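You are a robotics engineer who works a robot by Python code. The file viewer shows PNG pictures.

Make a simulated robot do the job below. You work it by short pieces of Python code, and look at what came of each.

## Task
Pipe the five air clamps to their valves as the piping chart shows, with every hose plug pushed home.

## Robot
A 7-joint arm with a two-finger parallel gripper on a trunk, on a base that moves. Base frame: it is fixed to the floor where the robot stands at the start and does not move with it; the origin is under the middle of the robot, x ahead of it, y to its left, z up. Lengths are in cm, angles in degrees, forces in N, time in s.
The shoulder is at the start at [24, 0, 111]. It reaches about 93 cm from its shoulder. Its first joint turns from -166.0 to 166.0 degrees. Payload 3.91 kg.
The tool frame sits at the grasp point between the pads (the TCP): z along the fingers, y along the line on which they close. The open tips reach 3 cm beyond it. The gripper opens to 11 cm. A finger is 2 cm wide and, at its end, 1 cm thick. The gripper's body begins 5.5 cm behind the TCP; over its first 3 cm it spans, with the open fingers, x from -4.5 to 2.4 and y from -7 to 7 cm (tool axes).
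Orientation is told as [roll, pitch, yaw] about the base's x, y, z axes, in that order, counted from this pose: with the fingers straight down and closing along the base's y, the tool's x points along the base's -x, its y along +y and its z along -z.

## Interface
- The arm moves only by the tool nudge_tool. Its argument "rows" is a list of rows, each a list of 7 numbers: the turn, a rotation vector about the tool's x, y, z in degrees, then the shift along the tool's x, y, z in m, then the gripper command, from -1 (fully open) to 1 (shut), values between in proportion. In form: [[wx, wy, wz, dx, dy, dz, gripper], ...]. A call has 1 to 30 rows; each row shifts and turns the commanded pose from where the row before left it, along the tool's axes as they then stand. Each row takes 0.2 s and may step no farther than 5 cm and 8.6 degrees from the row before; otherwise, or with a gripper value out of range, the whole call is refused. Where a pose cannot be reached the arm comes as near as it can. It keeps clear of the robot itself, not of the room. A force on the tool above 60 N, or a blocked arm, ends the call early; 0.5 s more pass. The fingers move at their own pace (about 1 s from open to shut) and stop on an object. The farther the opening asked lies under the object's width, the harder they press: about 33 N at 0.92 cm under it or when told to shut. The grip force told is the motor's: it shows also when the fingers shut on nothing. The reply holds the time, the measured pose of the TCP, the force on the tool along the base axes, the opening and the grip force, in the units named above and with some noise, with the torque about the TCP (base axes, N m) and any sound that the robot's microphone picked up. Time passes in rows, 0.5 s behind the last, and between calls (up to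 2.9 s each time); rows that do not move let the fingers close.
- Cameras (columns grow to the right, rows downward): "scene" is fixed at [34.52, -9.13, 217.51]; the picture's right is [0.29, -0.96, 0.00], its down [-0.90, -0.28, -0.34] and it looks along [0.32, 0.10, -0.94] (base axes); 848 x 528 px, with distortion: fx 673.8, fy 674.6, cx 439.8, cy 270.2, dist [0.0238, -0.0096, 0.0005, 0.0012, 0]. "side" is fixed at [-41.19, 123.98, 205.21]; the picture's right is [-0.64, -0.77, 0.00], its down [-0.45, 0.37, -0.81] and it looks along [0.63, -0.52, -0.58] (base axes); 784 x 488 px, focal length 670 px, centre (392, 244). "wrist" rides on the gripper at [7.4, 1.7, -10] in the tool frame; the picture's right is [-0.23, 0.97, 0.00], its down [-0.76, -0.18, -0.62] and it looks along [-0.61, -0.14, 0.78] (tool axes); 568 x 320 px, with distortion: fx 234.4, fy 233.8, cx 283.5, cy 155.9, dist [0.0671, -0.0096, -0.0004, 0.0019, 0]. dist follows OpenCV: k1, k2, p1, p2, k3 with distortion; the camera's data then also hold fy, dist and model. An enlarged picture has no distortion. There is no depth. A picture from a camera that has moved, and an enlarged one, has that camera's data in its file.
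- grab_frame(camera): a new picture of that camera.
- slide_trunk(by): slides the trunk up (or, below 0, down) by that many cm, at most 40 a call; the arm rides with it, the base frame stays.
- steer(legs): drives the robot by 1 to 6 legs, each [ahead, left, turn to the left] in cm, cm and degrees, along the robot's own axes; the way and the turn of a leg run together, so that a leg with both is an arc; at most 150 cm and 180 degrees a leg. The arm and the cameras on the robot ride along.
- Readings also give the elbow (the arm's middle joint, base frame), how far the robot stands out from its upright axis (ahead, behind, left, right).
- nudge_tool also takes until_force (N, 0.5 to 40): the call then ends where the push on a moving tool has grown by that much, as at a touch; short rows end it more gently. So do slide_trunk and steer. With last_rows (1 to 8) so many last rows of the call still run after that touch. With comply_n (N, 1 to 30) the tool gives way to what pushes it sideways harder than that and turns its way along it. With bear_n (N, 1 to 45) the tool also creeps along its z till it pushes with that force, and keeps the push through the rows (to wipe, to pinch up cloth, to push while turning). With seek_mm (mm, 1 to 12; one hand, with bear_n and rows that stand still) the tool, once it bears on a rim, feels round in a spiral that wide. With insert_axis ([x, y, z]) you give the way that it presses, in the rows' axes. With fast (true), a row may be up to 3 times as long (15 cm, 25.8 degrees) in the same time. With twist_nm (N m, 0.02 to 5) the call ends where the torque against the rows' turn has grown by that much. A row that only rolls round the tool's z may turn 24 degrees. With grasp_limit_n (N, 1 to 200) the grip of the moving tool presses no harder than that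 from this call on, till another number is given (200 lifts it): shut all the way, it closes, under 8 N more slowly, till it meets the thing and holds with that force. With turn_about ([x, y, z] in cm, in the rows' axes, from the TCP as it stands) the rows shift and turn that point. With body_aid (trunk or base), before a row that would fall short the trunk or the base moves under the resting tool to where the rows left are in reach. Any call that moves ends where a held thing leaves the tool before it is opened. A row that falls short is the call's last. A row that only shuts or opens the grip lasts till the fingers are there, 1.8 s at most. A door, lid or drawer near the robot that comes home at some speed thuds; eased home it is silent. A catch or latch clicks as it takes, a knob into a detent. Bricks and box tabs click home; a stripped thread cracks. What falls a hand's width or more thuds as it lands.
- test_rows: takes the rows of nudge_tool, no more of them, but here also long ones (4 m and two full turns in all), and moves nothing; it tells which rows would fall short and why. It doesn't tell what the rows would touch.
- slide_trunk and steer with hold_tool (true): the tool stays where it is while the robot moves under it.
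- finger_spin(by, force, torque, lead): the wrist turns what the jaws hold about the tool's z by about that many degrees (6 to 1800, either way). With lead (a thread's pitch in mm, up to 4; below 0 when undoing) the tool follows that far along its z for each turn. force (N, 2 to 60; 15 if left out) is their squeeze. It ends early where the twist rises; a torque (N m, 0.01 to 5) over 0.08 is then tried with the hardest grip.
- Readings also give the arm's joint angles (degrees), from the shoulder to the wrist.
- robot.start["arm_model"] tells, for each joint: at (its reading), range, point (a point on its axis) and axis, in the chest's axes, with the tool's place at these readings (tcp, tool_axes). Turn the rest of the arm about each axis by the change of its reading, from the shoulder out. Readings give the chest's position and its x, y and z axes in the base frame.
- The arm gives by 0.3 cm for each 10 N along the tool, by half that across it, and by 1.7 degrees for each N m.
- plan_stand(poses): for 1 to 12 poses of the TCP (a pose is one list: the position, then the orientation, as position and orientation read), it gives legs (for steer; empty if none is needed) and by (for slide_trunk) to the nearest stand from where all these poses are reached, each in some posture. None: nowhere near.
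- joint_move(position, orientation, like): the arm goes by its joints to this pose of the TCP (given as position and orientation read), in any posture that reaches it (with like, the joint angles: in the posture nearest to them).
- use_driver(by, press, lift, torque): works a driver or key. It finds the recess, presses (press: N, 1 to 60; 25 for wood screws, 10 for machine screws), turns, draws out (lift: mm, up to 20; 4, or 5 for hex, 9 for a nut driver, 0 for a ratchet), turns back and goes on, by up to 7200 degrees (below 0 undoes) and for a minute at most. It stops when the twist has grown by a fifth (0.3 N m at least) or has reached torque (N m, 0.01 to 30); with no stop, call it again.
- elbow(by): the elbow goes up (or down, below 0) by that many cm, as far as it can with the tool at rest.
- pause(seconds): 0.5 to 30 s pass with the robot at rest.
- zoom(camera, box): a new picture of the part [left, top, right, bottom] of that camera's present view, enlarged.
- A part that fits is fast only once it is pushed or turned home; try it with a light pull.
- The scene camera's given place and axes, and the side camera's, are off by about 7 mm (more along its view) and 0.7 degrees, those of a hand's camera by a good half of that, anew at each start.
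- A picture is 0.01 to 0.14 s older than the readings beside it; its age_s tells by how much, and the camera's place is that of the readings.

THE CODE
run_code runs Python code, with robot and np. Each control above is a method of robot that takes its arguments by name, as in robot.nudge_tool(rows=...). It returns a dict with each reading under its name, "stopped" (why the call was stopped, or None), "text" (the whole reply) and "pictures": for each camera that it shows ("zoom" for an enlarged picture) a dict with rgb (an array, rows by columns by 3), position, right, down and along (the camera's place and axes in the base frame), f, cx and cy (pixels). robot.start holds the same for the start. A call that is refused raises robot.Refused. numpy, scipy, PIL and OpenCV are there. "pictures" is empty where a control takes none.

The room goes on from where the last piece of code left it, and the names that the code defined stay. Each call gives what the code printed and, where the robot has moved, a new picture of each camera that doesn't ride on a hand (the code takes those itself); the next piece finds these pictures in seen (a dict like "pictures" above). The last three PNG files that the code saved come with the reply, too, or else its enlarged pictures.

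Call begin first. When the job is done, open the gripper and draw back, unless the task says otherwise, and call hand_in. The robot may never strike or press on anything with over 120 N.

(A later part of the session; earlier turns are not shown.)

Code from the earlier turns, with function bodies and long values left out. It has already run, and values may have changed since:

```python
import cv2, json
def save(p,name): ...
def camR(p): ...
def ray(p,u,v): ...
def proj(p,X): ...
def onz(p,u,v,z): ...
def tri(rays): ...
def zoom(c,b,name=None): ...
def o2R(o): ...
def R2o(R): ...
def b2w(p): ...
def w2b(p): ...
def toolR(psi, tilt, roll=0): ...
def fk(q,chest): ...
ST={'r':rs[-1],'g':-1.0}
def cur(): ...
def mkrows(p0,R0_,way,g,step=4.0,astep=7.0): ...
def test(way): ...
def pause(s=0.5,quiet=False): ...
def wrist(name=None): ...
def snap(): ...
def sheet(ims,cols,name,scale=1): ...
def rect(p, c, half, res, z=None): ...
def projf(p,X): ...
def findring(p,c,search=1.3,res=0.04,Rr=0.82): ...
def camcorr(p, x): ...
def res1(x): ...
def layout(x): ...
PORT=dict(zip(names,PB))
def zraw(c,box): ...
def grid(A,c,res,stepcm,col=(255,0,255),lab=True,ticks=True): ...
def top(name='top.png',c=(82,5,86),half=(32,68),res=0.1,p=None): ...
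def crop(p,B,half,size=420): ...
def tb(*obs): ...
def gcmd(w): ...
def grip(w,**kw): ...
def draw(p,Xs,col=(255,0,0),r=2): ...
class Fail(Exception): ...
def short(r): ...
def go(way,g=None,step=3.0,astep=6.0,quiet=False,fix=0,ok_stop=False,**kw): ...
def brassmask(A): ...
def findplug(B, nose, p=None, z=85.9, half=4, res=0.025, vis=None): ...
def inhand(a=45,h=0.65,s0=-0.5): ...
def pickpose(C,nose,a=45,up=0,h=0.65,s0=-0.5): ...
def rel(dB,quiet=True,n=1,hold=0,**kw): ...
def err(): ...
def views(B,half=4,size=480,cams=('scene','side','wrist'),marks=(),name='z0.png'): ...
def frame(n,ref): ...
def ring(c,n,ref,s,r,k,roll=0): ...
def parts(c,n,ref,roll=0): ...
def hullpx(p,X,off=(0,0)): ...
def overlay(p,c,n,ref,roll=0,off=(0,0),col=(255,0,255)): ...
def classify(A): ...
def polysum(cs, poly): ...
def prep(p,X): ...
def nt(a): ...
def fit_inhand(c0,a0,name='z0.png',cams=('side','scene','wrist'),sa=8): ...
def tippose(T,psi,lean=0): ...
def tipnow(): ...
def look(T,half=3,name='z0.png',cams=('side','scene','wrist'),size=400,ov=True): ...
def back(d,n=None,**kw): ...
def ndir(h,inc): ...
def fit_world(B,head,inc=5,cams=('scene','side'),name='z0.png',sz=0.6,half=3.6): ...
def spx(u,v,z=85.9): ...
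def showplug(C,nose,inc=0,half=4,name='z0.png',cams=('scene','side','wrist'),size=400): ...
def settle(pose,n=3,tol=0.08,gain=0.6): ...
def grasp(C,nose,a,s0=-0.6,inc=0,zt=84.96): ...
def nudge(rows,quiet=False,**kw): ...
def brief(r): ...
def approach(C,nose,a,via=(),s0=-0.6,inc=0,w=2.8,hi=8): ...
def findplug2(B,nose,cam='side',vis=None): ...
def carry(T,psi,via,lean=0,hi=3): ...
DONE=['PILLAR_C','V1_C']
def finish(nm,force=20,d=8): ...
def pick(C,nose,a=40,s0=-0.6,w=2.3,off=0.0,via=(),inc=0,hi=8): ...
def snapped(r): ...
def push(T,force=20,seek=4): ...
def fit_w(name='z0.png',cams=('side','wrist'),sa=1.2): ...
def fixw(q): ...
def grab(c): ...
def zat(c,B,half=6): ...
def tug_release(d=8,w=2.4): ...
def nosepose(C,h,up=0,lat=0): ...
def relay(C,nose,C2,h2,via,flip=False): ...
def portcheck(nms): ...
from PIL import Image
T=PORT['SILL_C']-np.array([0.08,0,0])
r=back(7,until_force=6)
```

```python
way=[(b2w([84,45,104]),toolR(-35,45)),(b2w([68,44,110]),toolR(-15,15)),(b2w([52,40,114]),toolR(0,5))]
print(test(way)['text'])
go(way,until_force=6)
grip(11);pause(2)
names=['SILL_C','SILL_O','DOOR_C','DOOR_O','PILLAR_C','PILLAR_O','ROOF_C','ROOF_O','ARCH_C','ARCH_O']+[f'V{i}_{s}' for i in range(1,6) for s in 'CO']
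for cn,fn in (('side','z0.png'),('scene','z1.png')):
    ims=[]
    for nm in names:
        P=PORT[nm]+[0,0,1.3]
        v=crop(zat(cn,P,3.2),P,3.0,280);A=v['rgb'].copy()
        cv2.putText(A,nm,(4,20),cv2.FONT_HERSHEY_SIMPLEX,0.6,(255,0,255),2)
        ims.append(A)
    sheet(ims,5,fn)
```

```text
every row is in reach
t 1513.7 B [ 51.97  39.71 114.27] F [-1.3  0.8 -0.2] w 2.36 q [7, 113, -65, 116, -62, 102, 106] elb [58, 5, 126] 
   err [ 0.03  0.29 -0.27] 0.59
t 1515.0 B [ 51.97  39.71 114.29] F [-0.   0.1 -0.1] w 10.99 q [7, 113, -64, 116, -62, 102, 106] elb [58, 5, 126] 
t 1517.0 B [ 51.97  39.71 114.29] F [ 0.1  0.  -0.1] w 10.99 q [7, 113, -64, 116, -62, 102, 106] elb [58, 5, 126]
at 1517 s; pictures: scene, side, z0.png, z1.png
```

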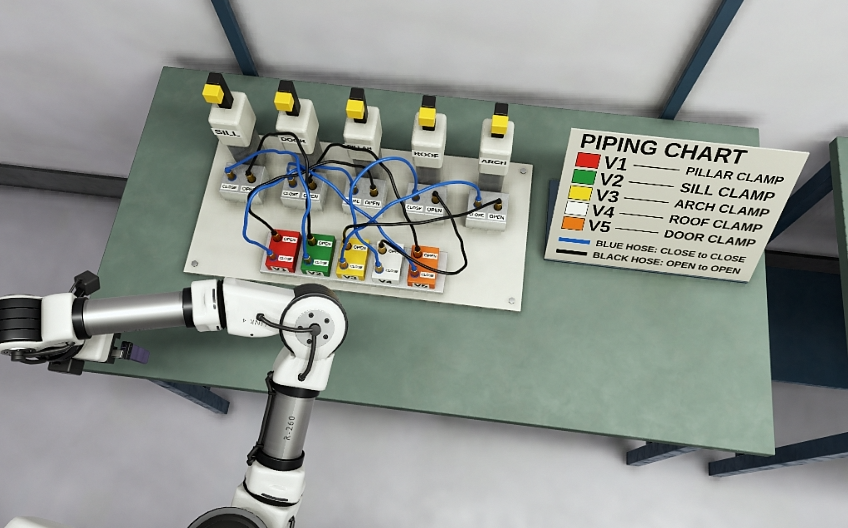

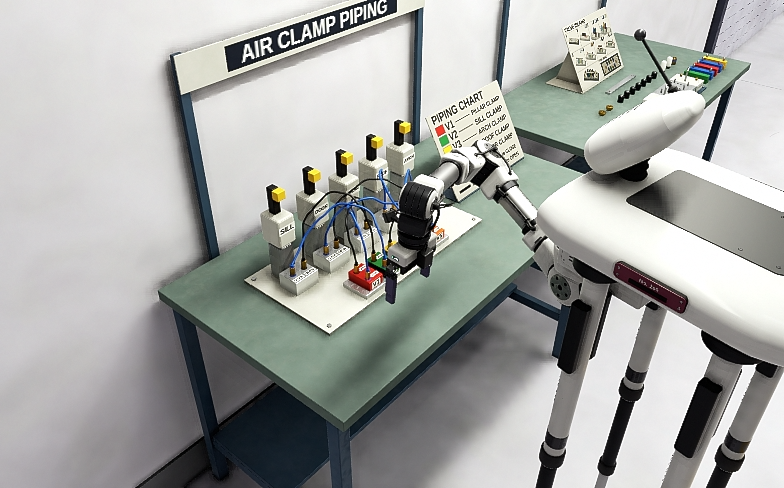

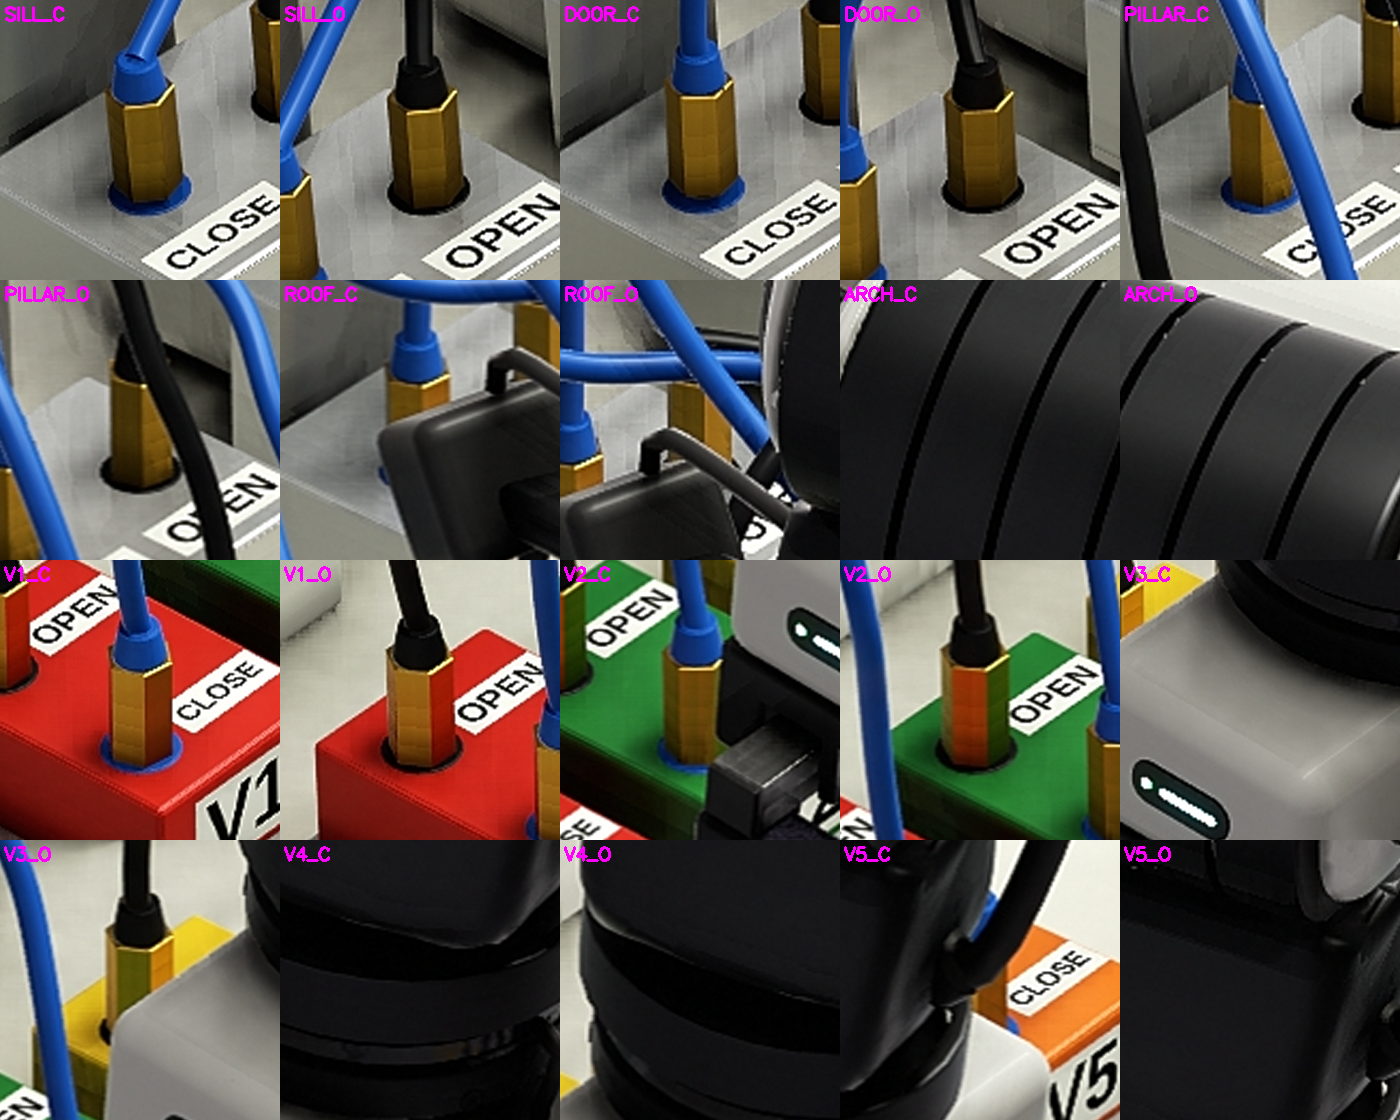

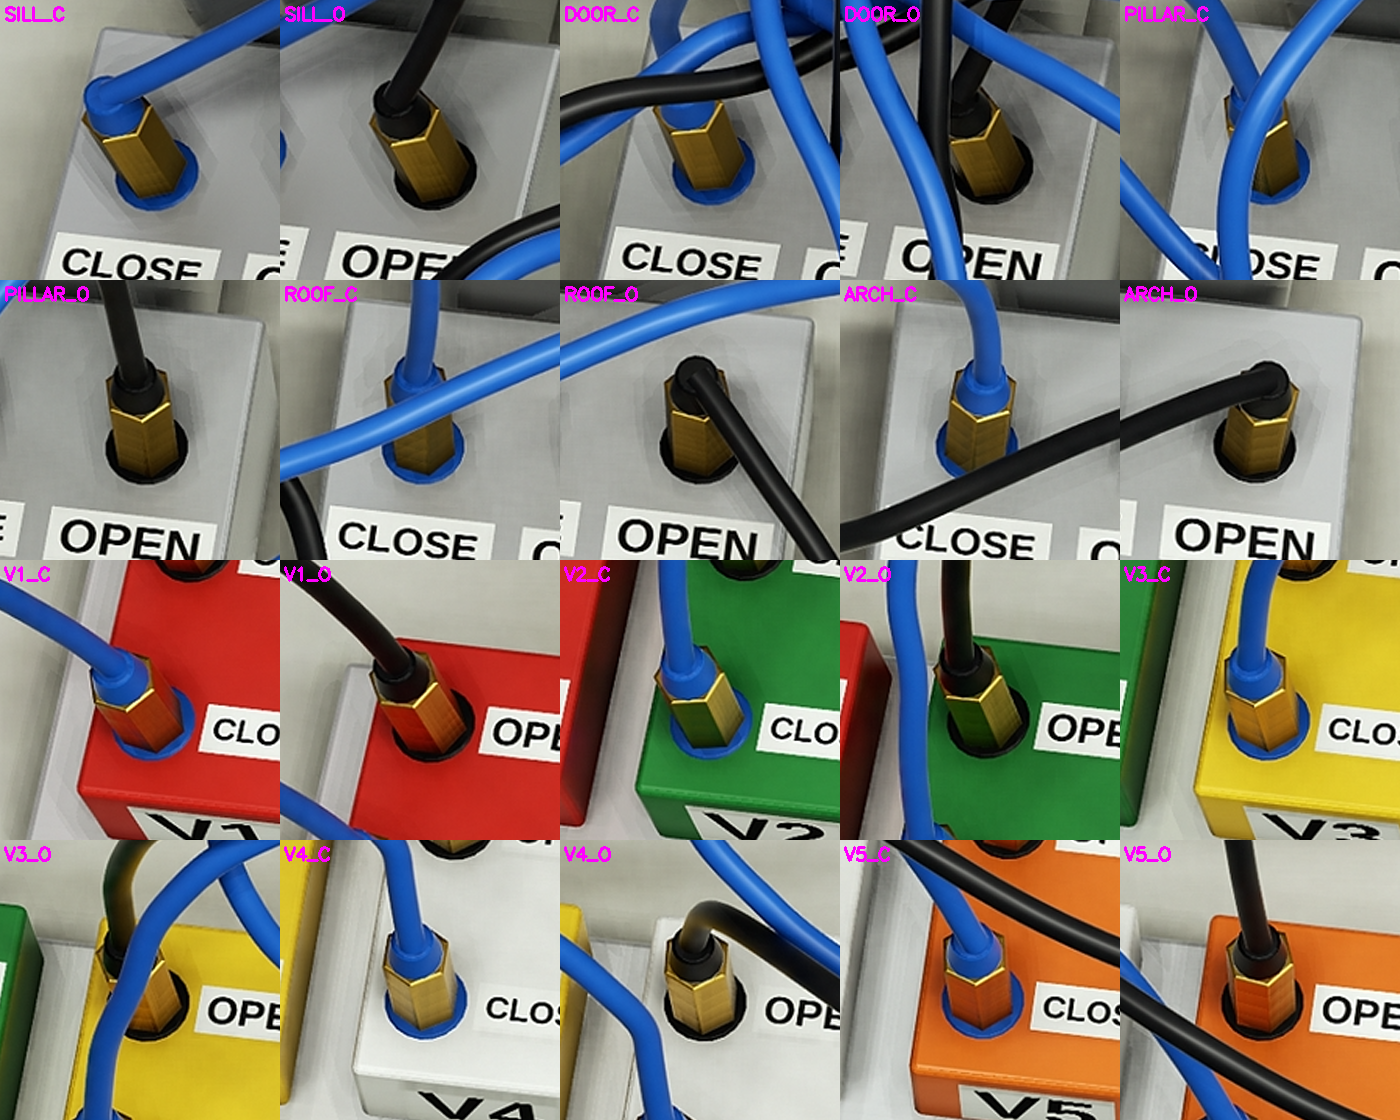

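```python
way=[(b2w([54,20,114]),toolR(0,5)),(b2w([56,-2,112]),toolR(-10,5))]
t=test(way)['text'];print(t)
if 'every row' in t:
    go(way,until_force=8);pause(3)
ims=[]
for nm in names:
    P=PORT[nm]+[0,0,1.3]
    v=crop(zat('side',P,3.2),P,3.0,280);A=v['rgb'].copy()
    cv2.putText(A,nm,(4,20),cv2.FONT_HERSHEY_SIMPLEX,0.6,(255,0,255),2)
    ims.append(A)
sheet(ims,5,'z0.png')
a=robot.zoom(camera='scene',box=[200,110,530,310])['pictures']['zoom']['rgb']
b=robot.zoom(camera='side',box=[255,150,465,310])['pictures']['zoom']['rgb']
Image.fromarray(a).resize((1320,800),Image.LANCZOS).save('z1.png')
Image.fromarray(b).resize((1176,896),Image.LANCZOS).save('z2.png')
```

```text
every row is in reach
t 1534.3 B [ 55.86  -1.88 111.9 ] F [-0.5 -0.  -0.4] w 10.99 q [84, 106, -59, 128, -62, 100, 51] elb [26, -23, 122] 
   err [ 0.14 -0.12  0.1 ] 0.36
t 1537.3 B [ 55.85  -1.87 111.91] F [ 0.  -0.1  0. ] w 10.99 q [84, 106, -59, 128, -62, 100, 51] elb [26, -23, 122]
at 1537 s; pictures: scene, side, z0.png, z1.png, z2.png
```

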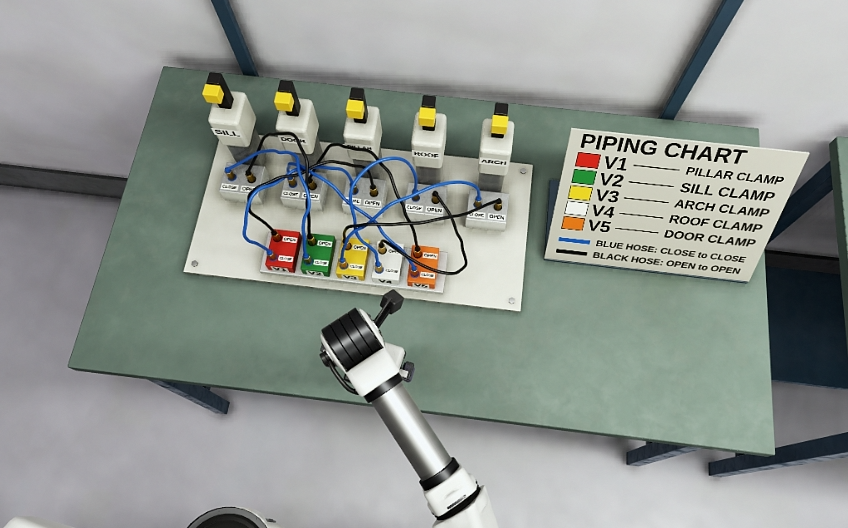

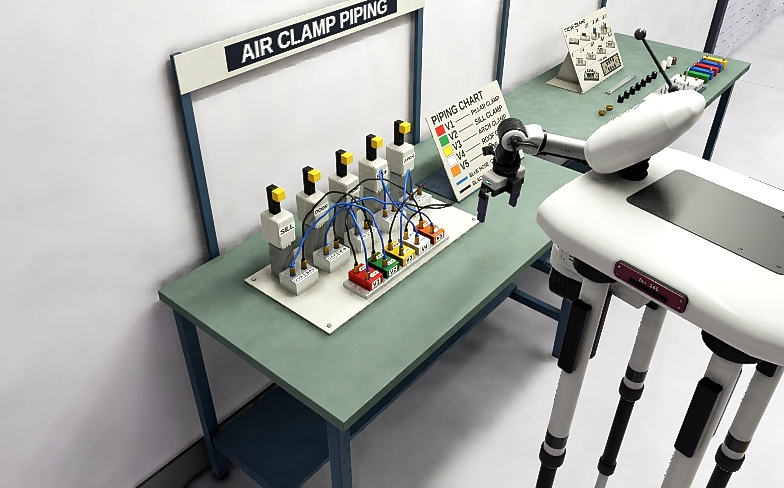

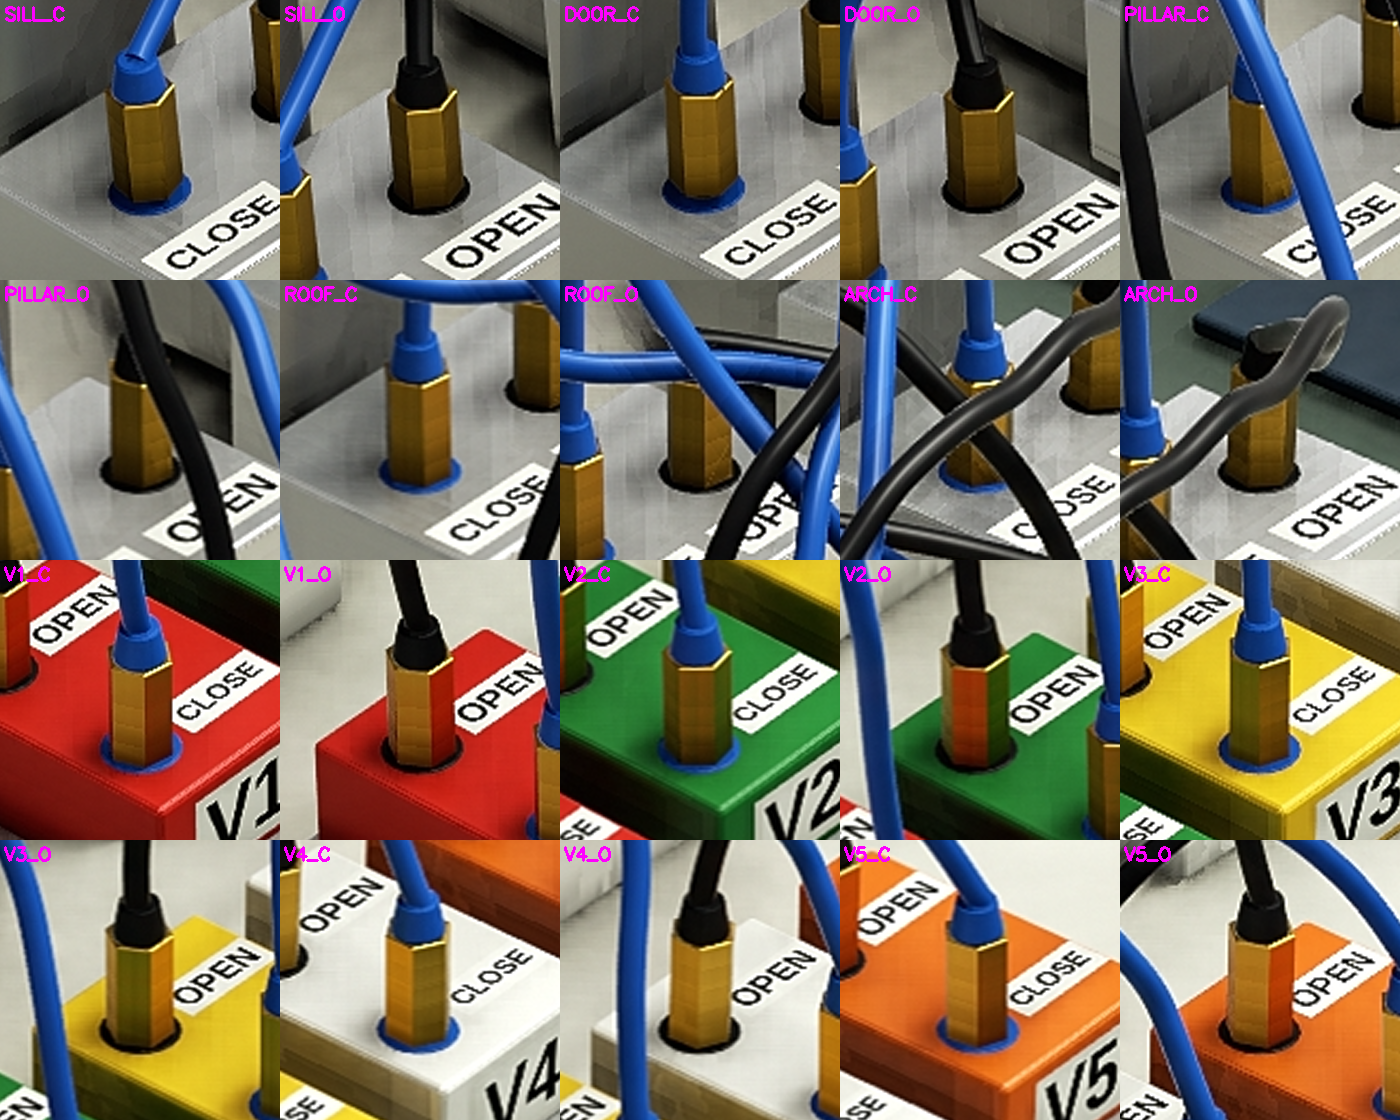

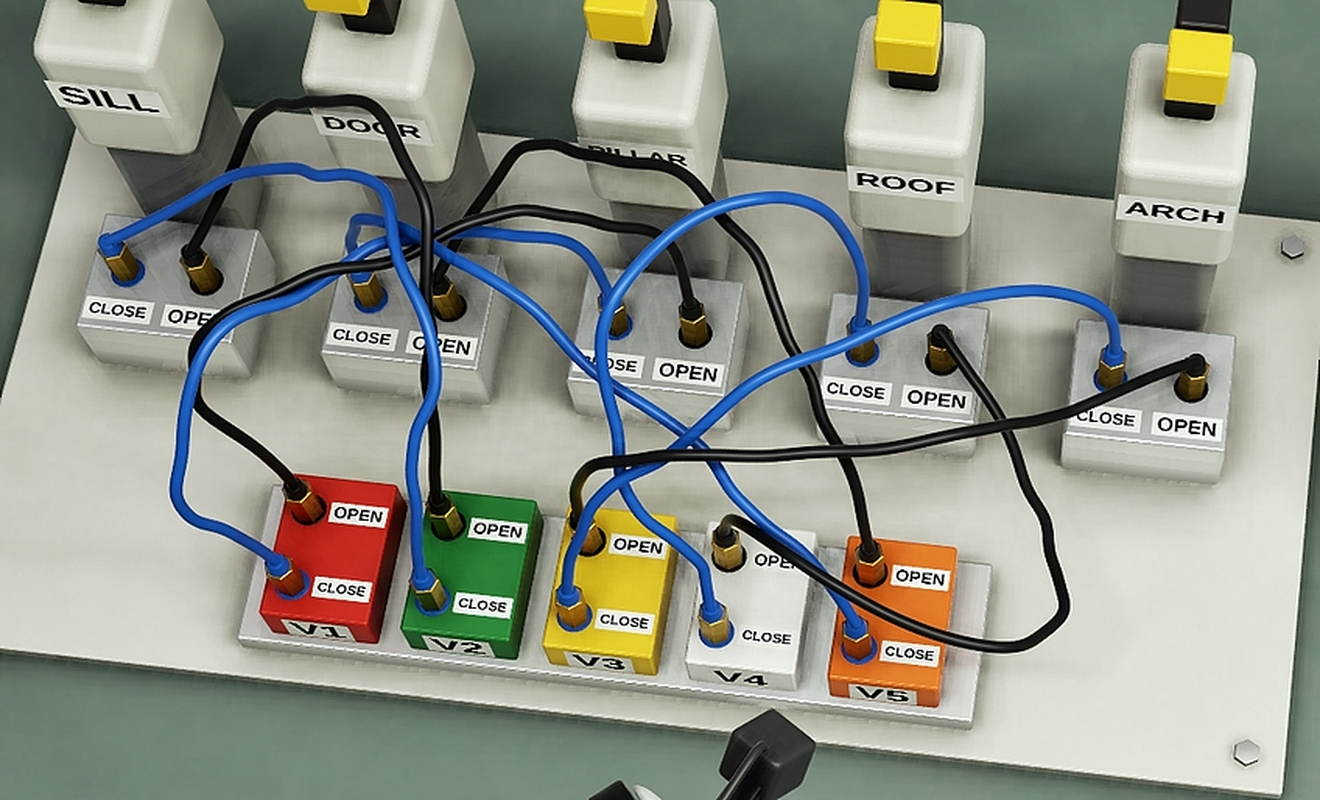

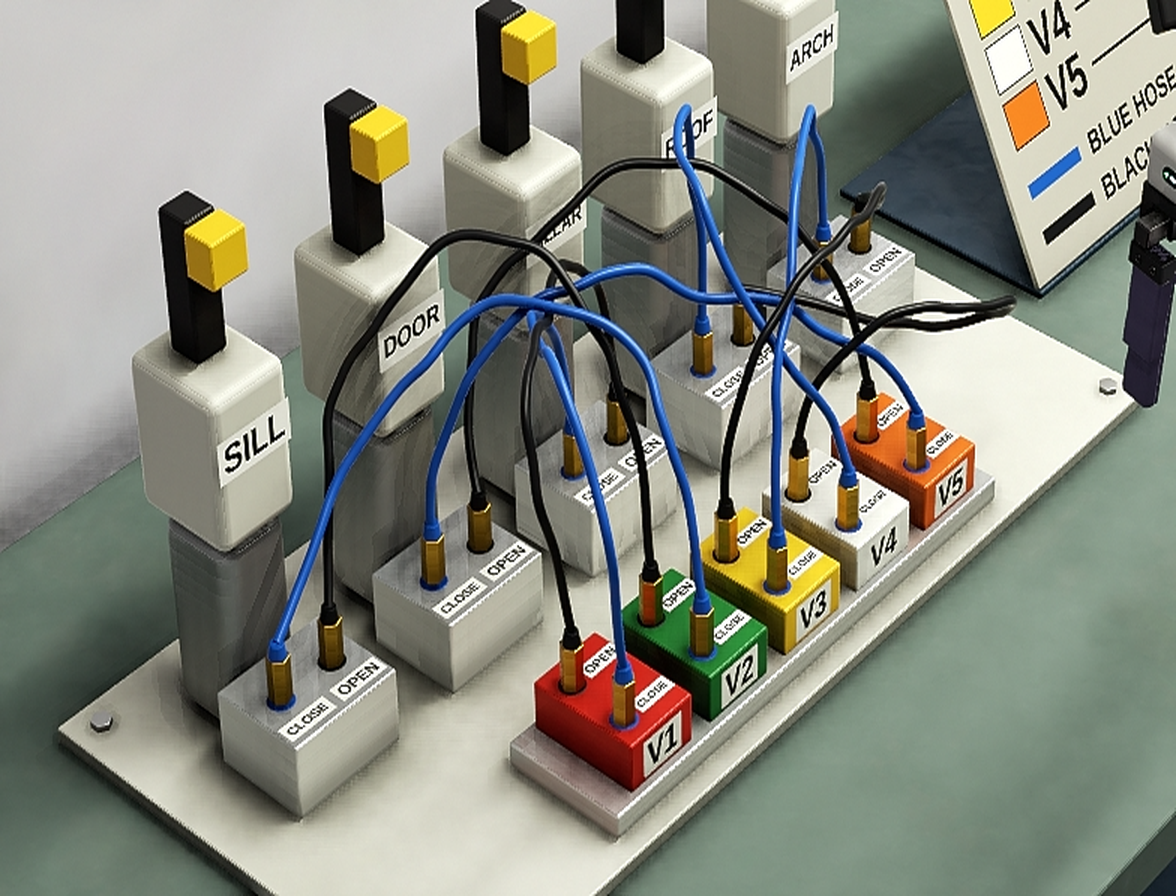

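Request:
hand_in()

```text
Handed in.
```

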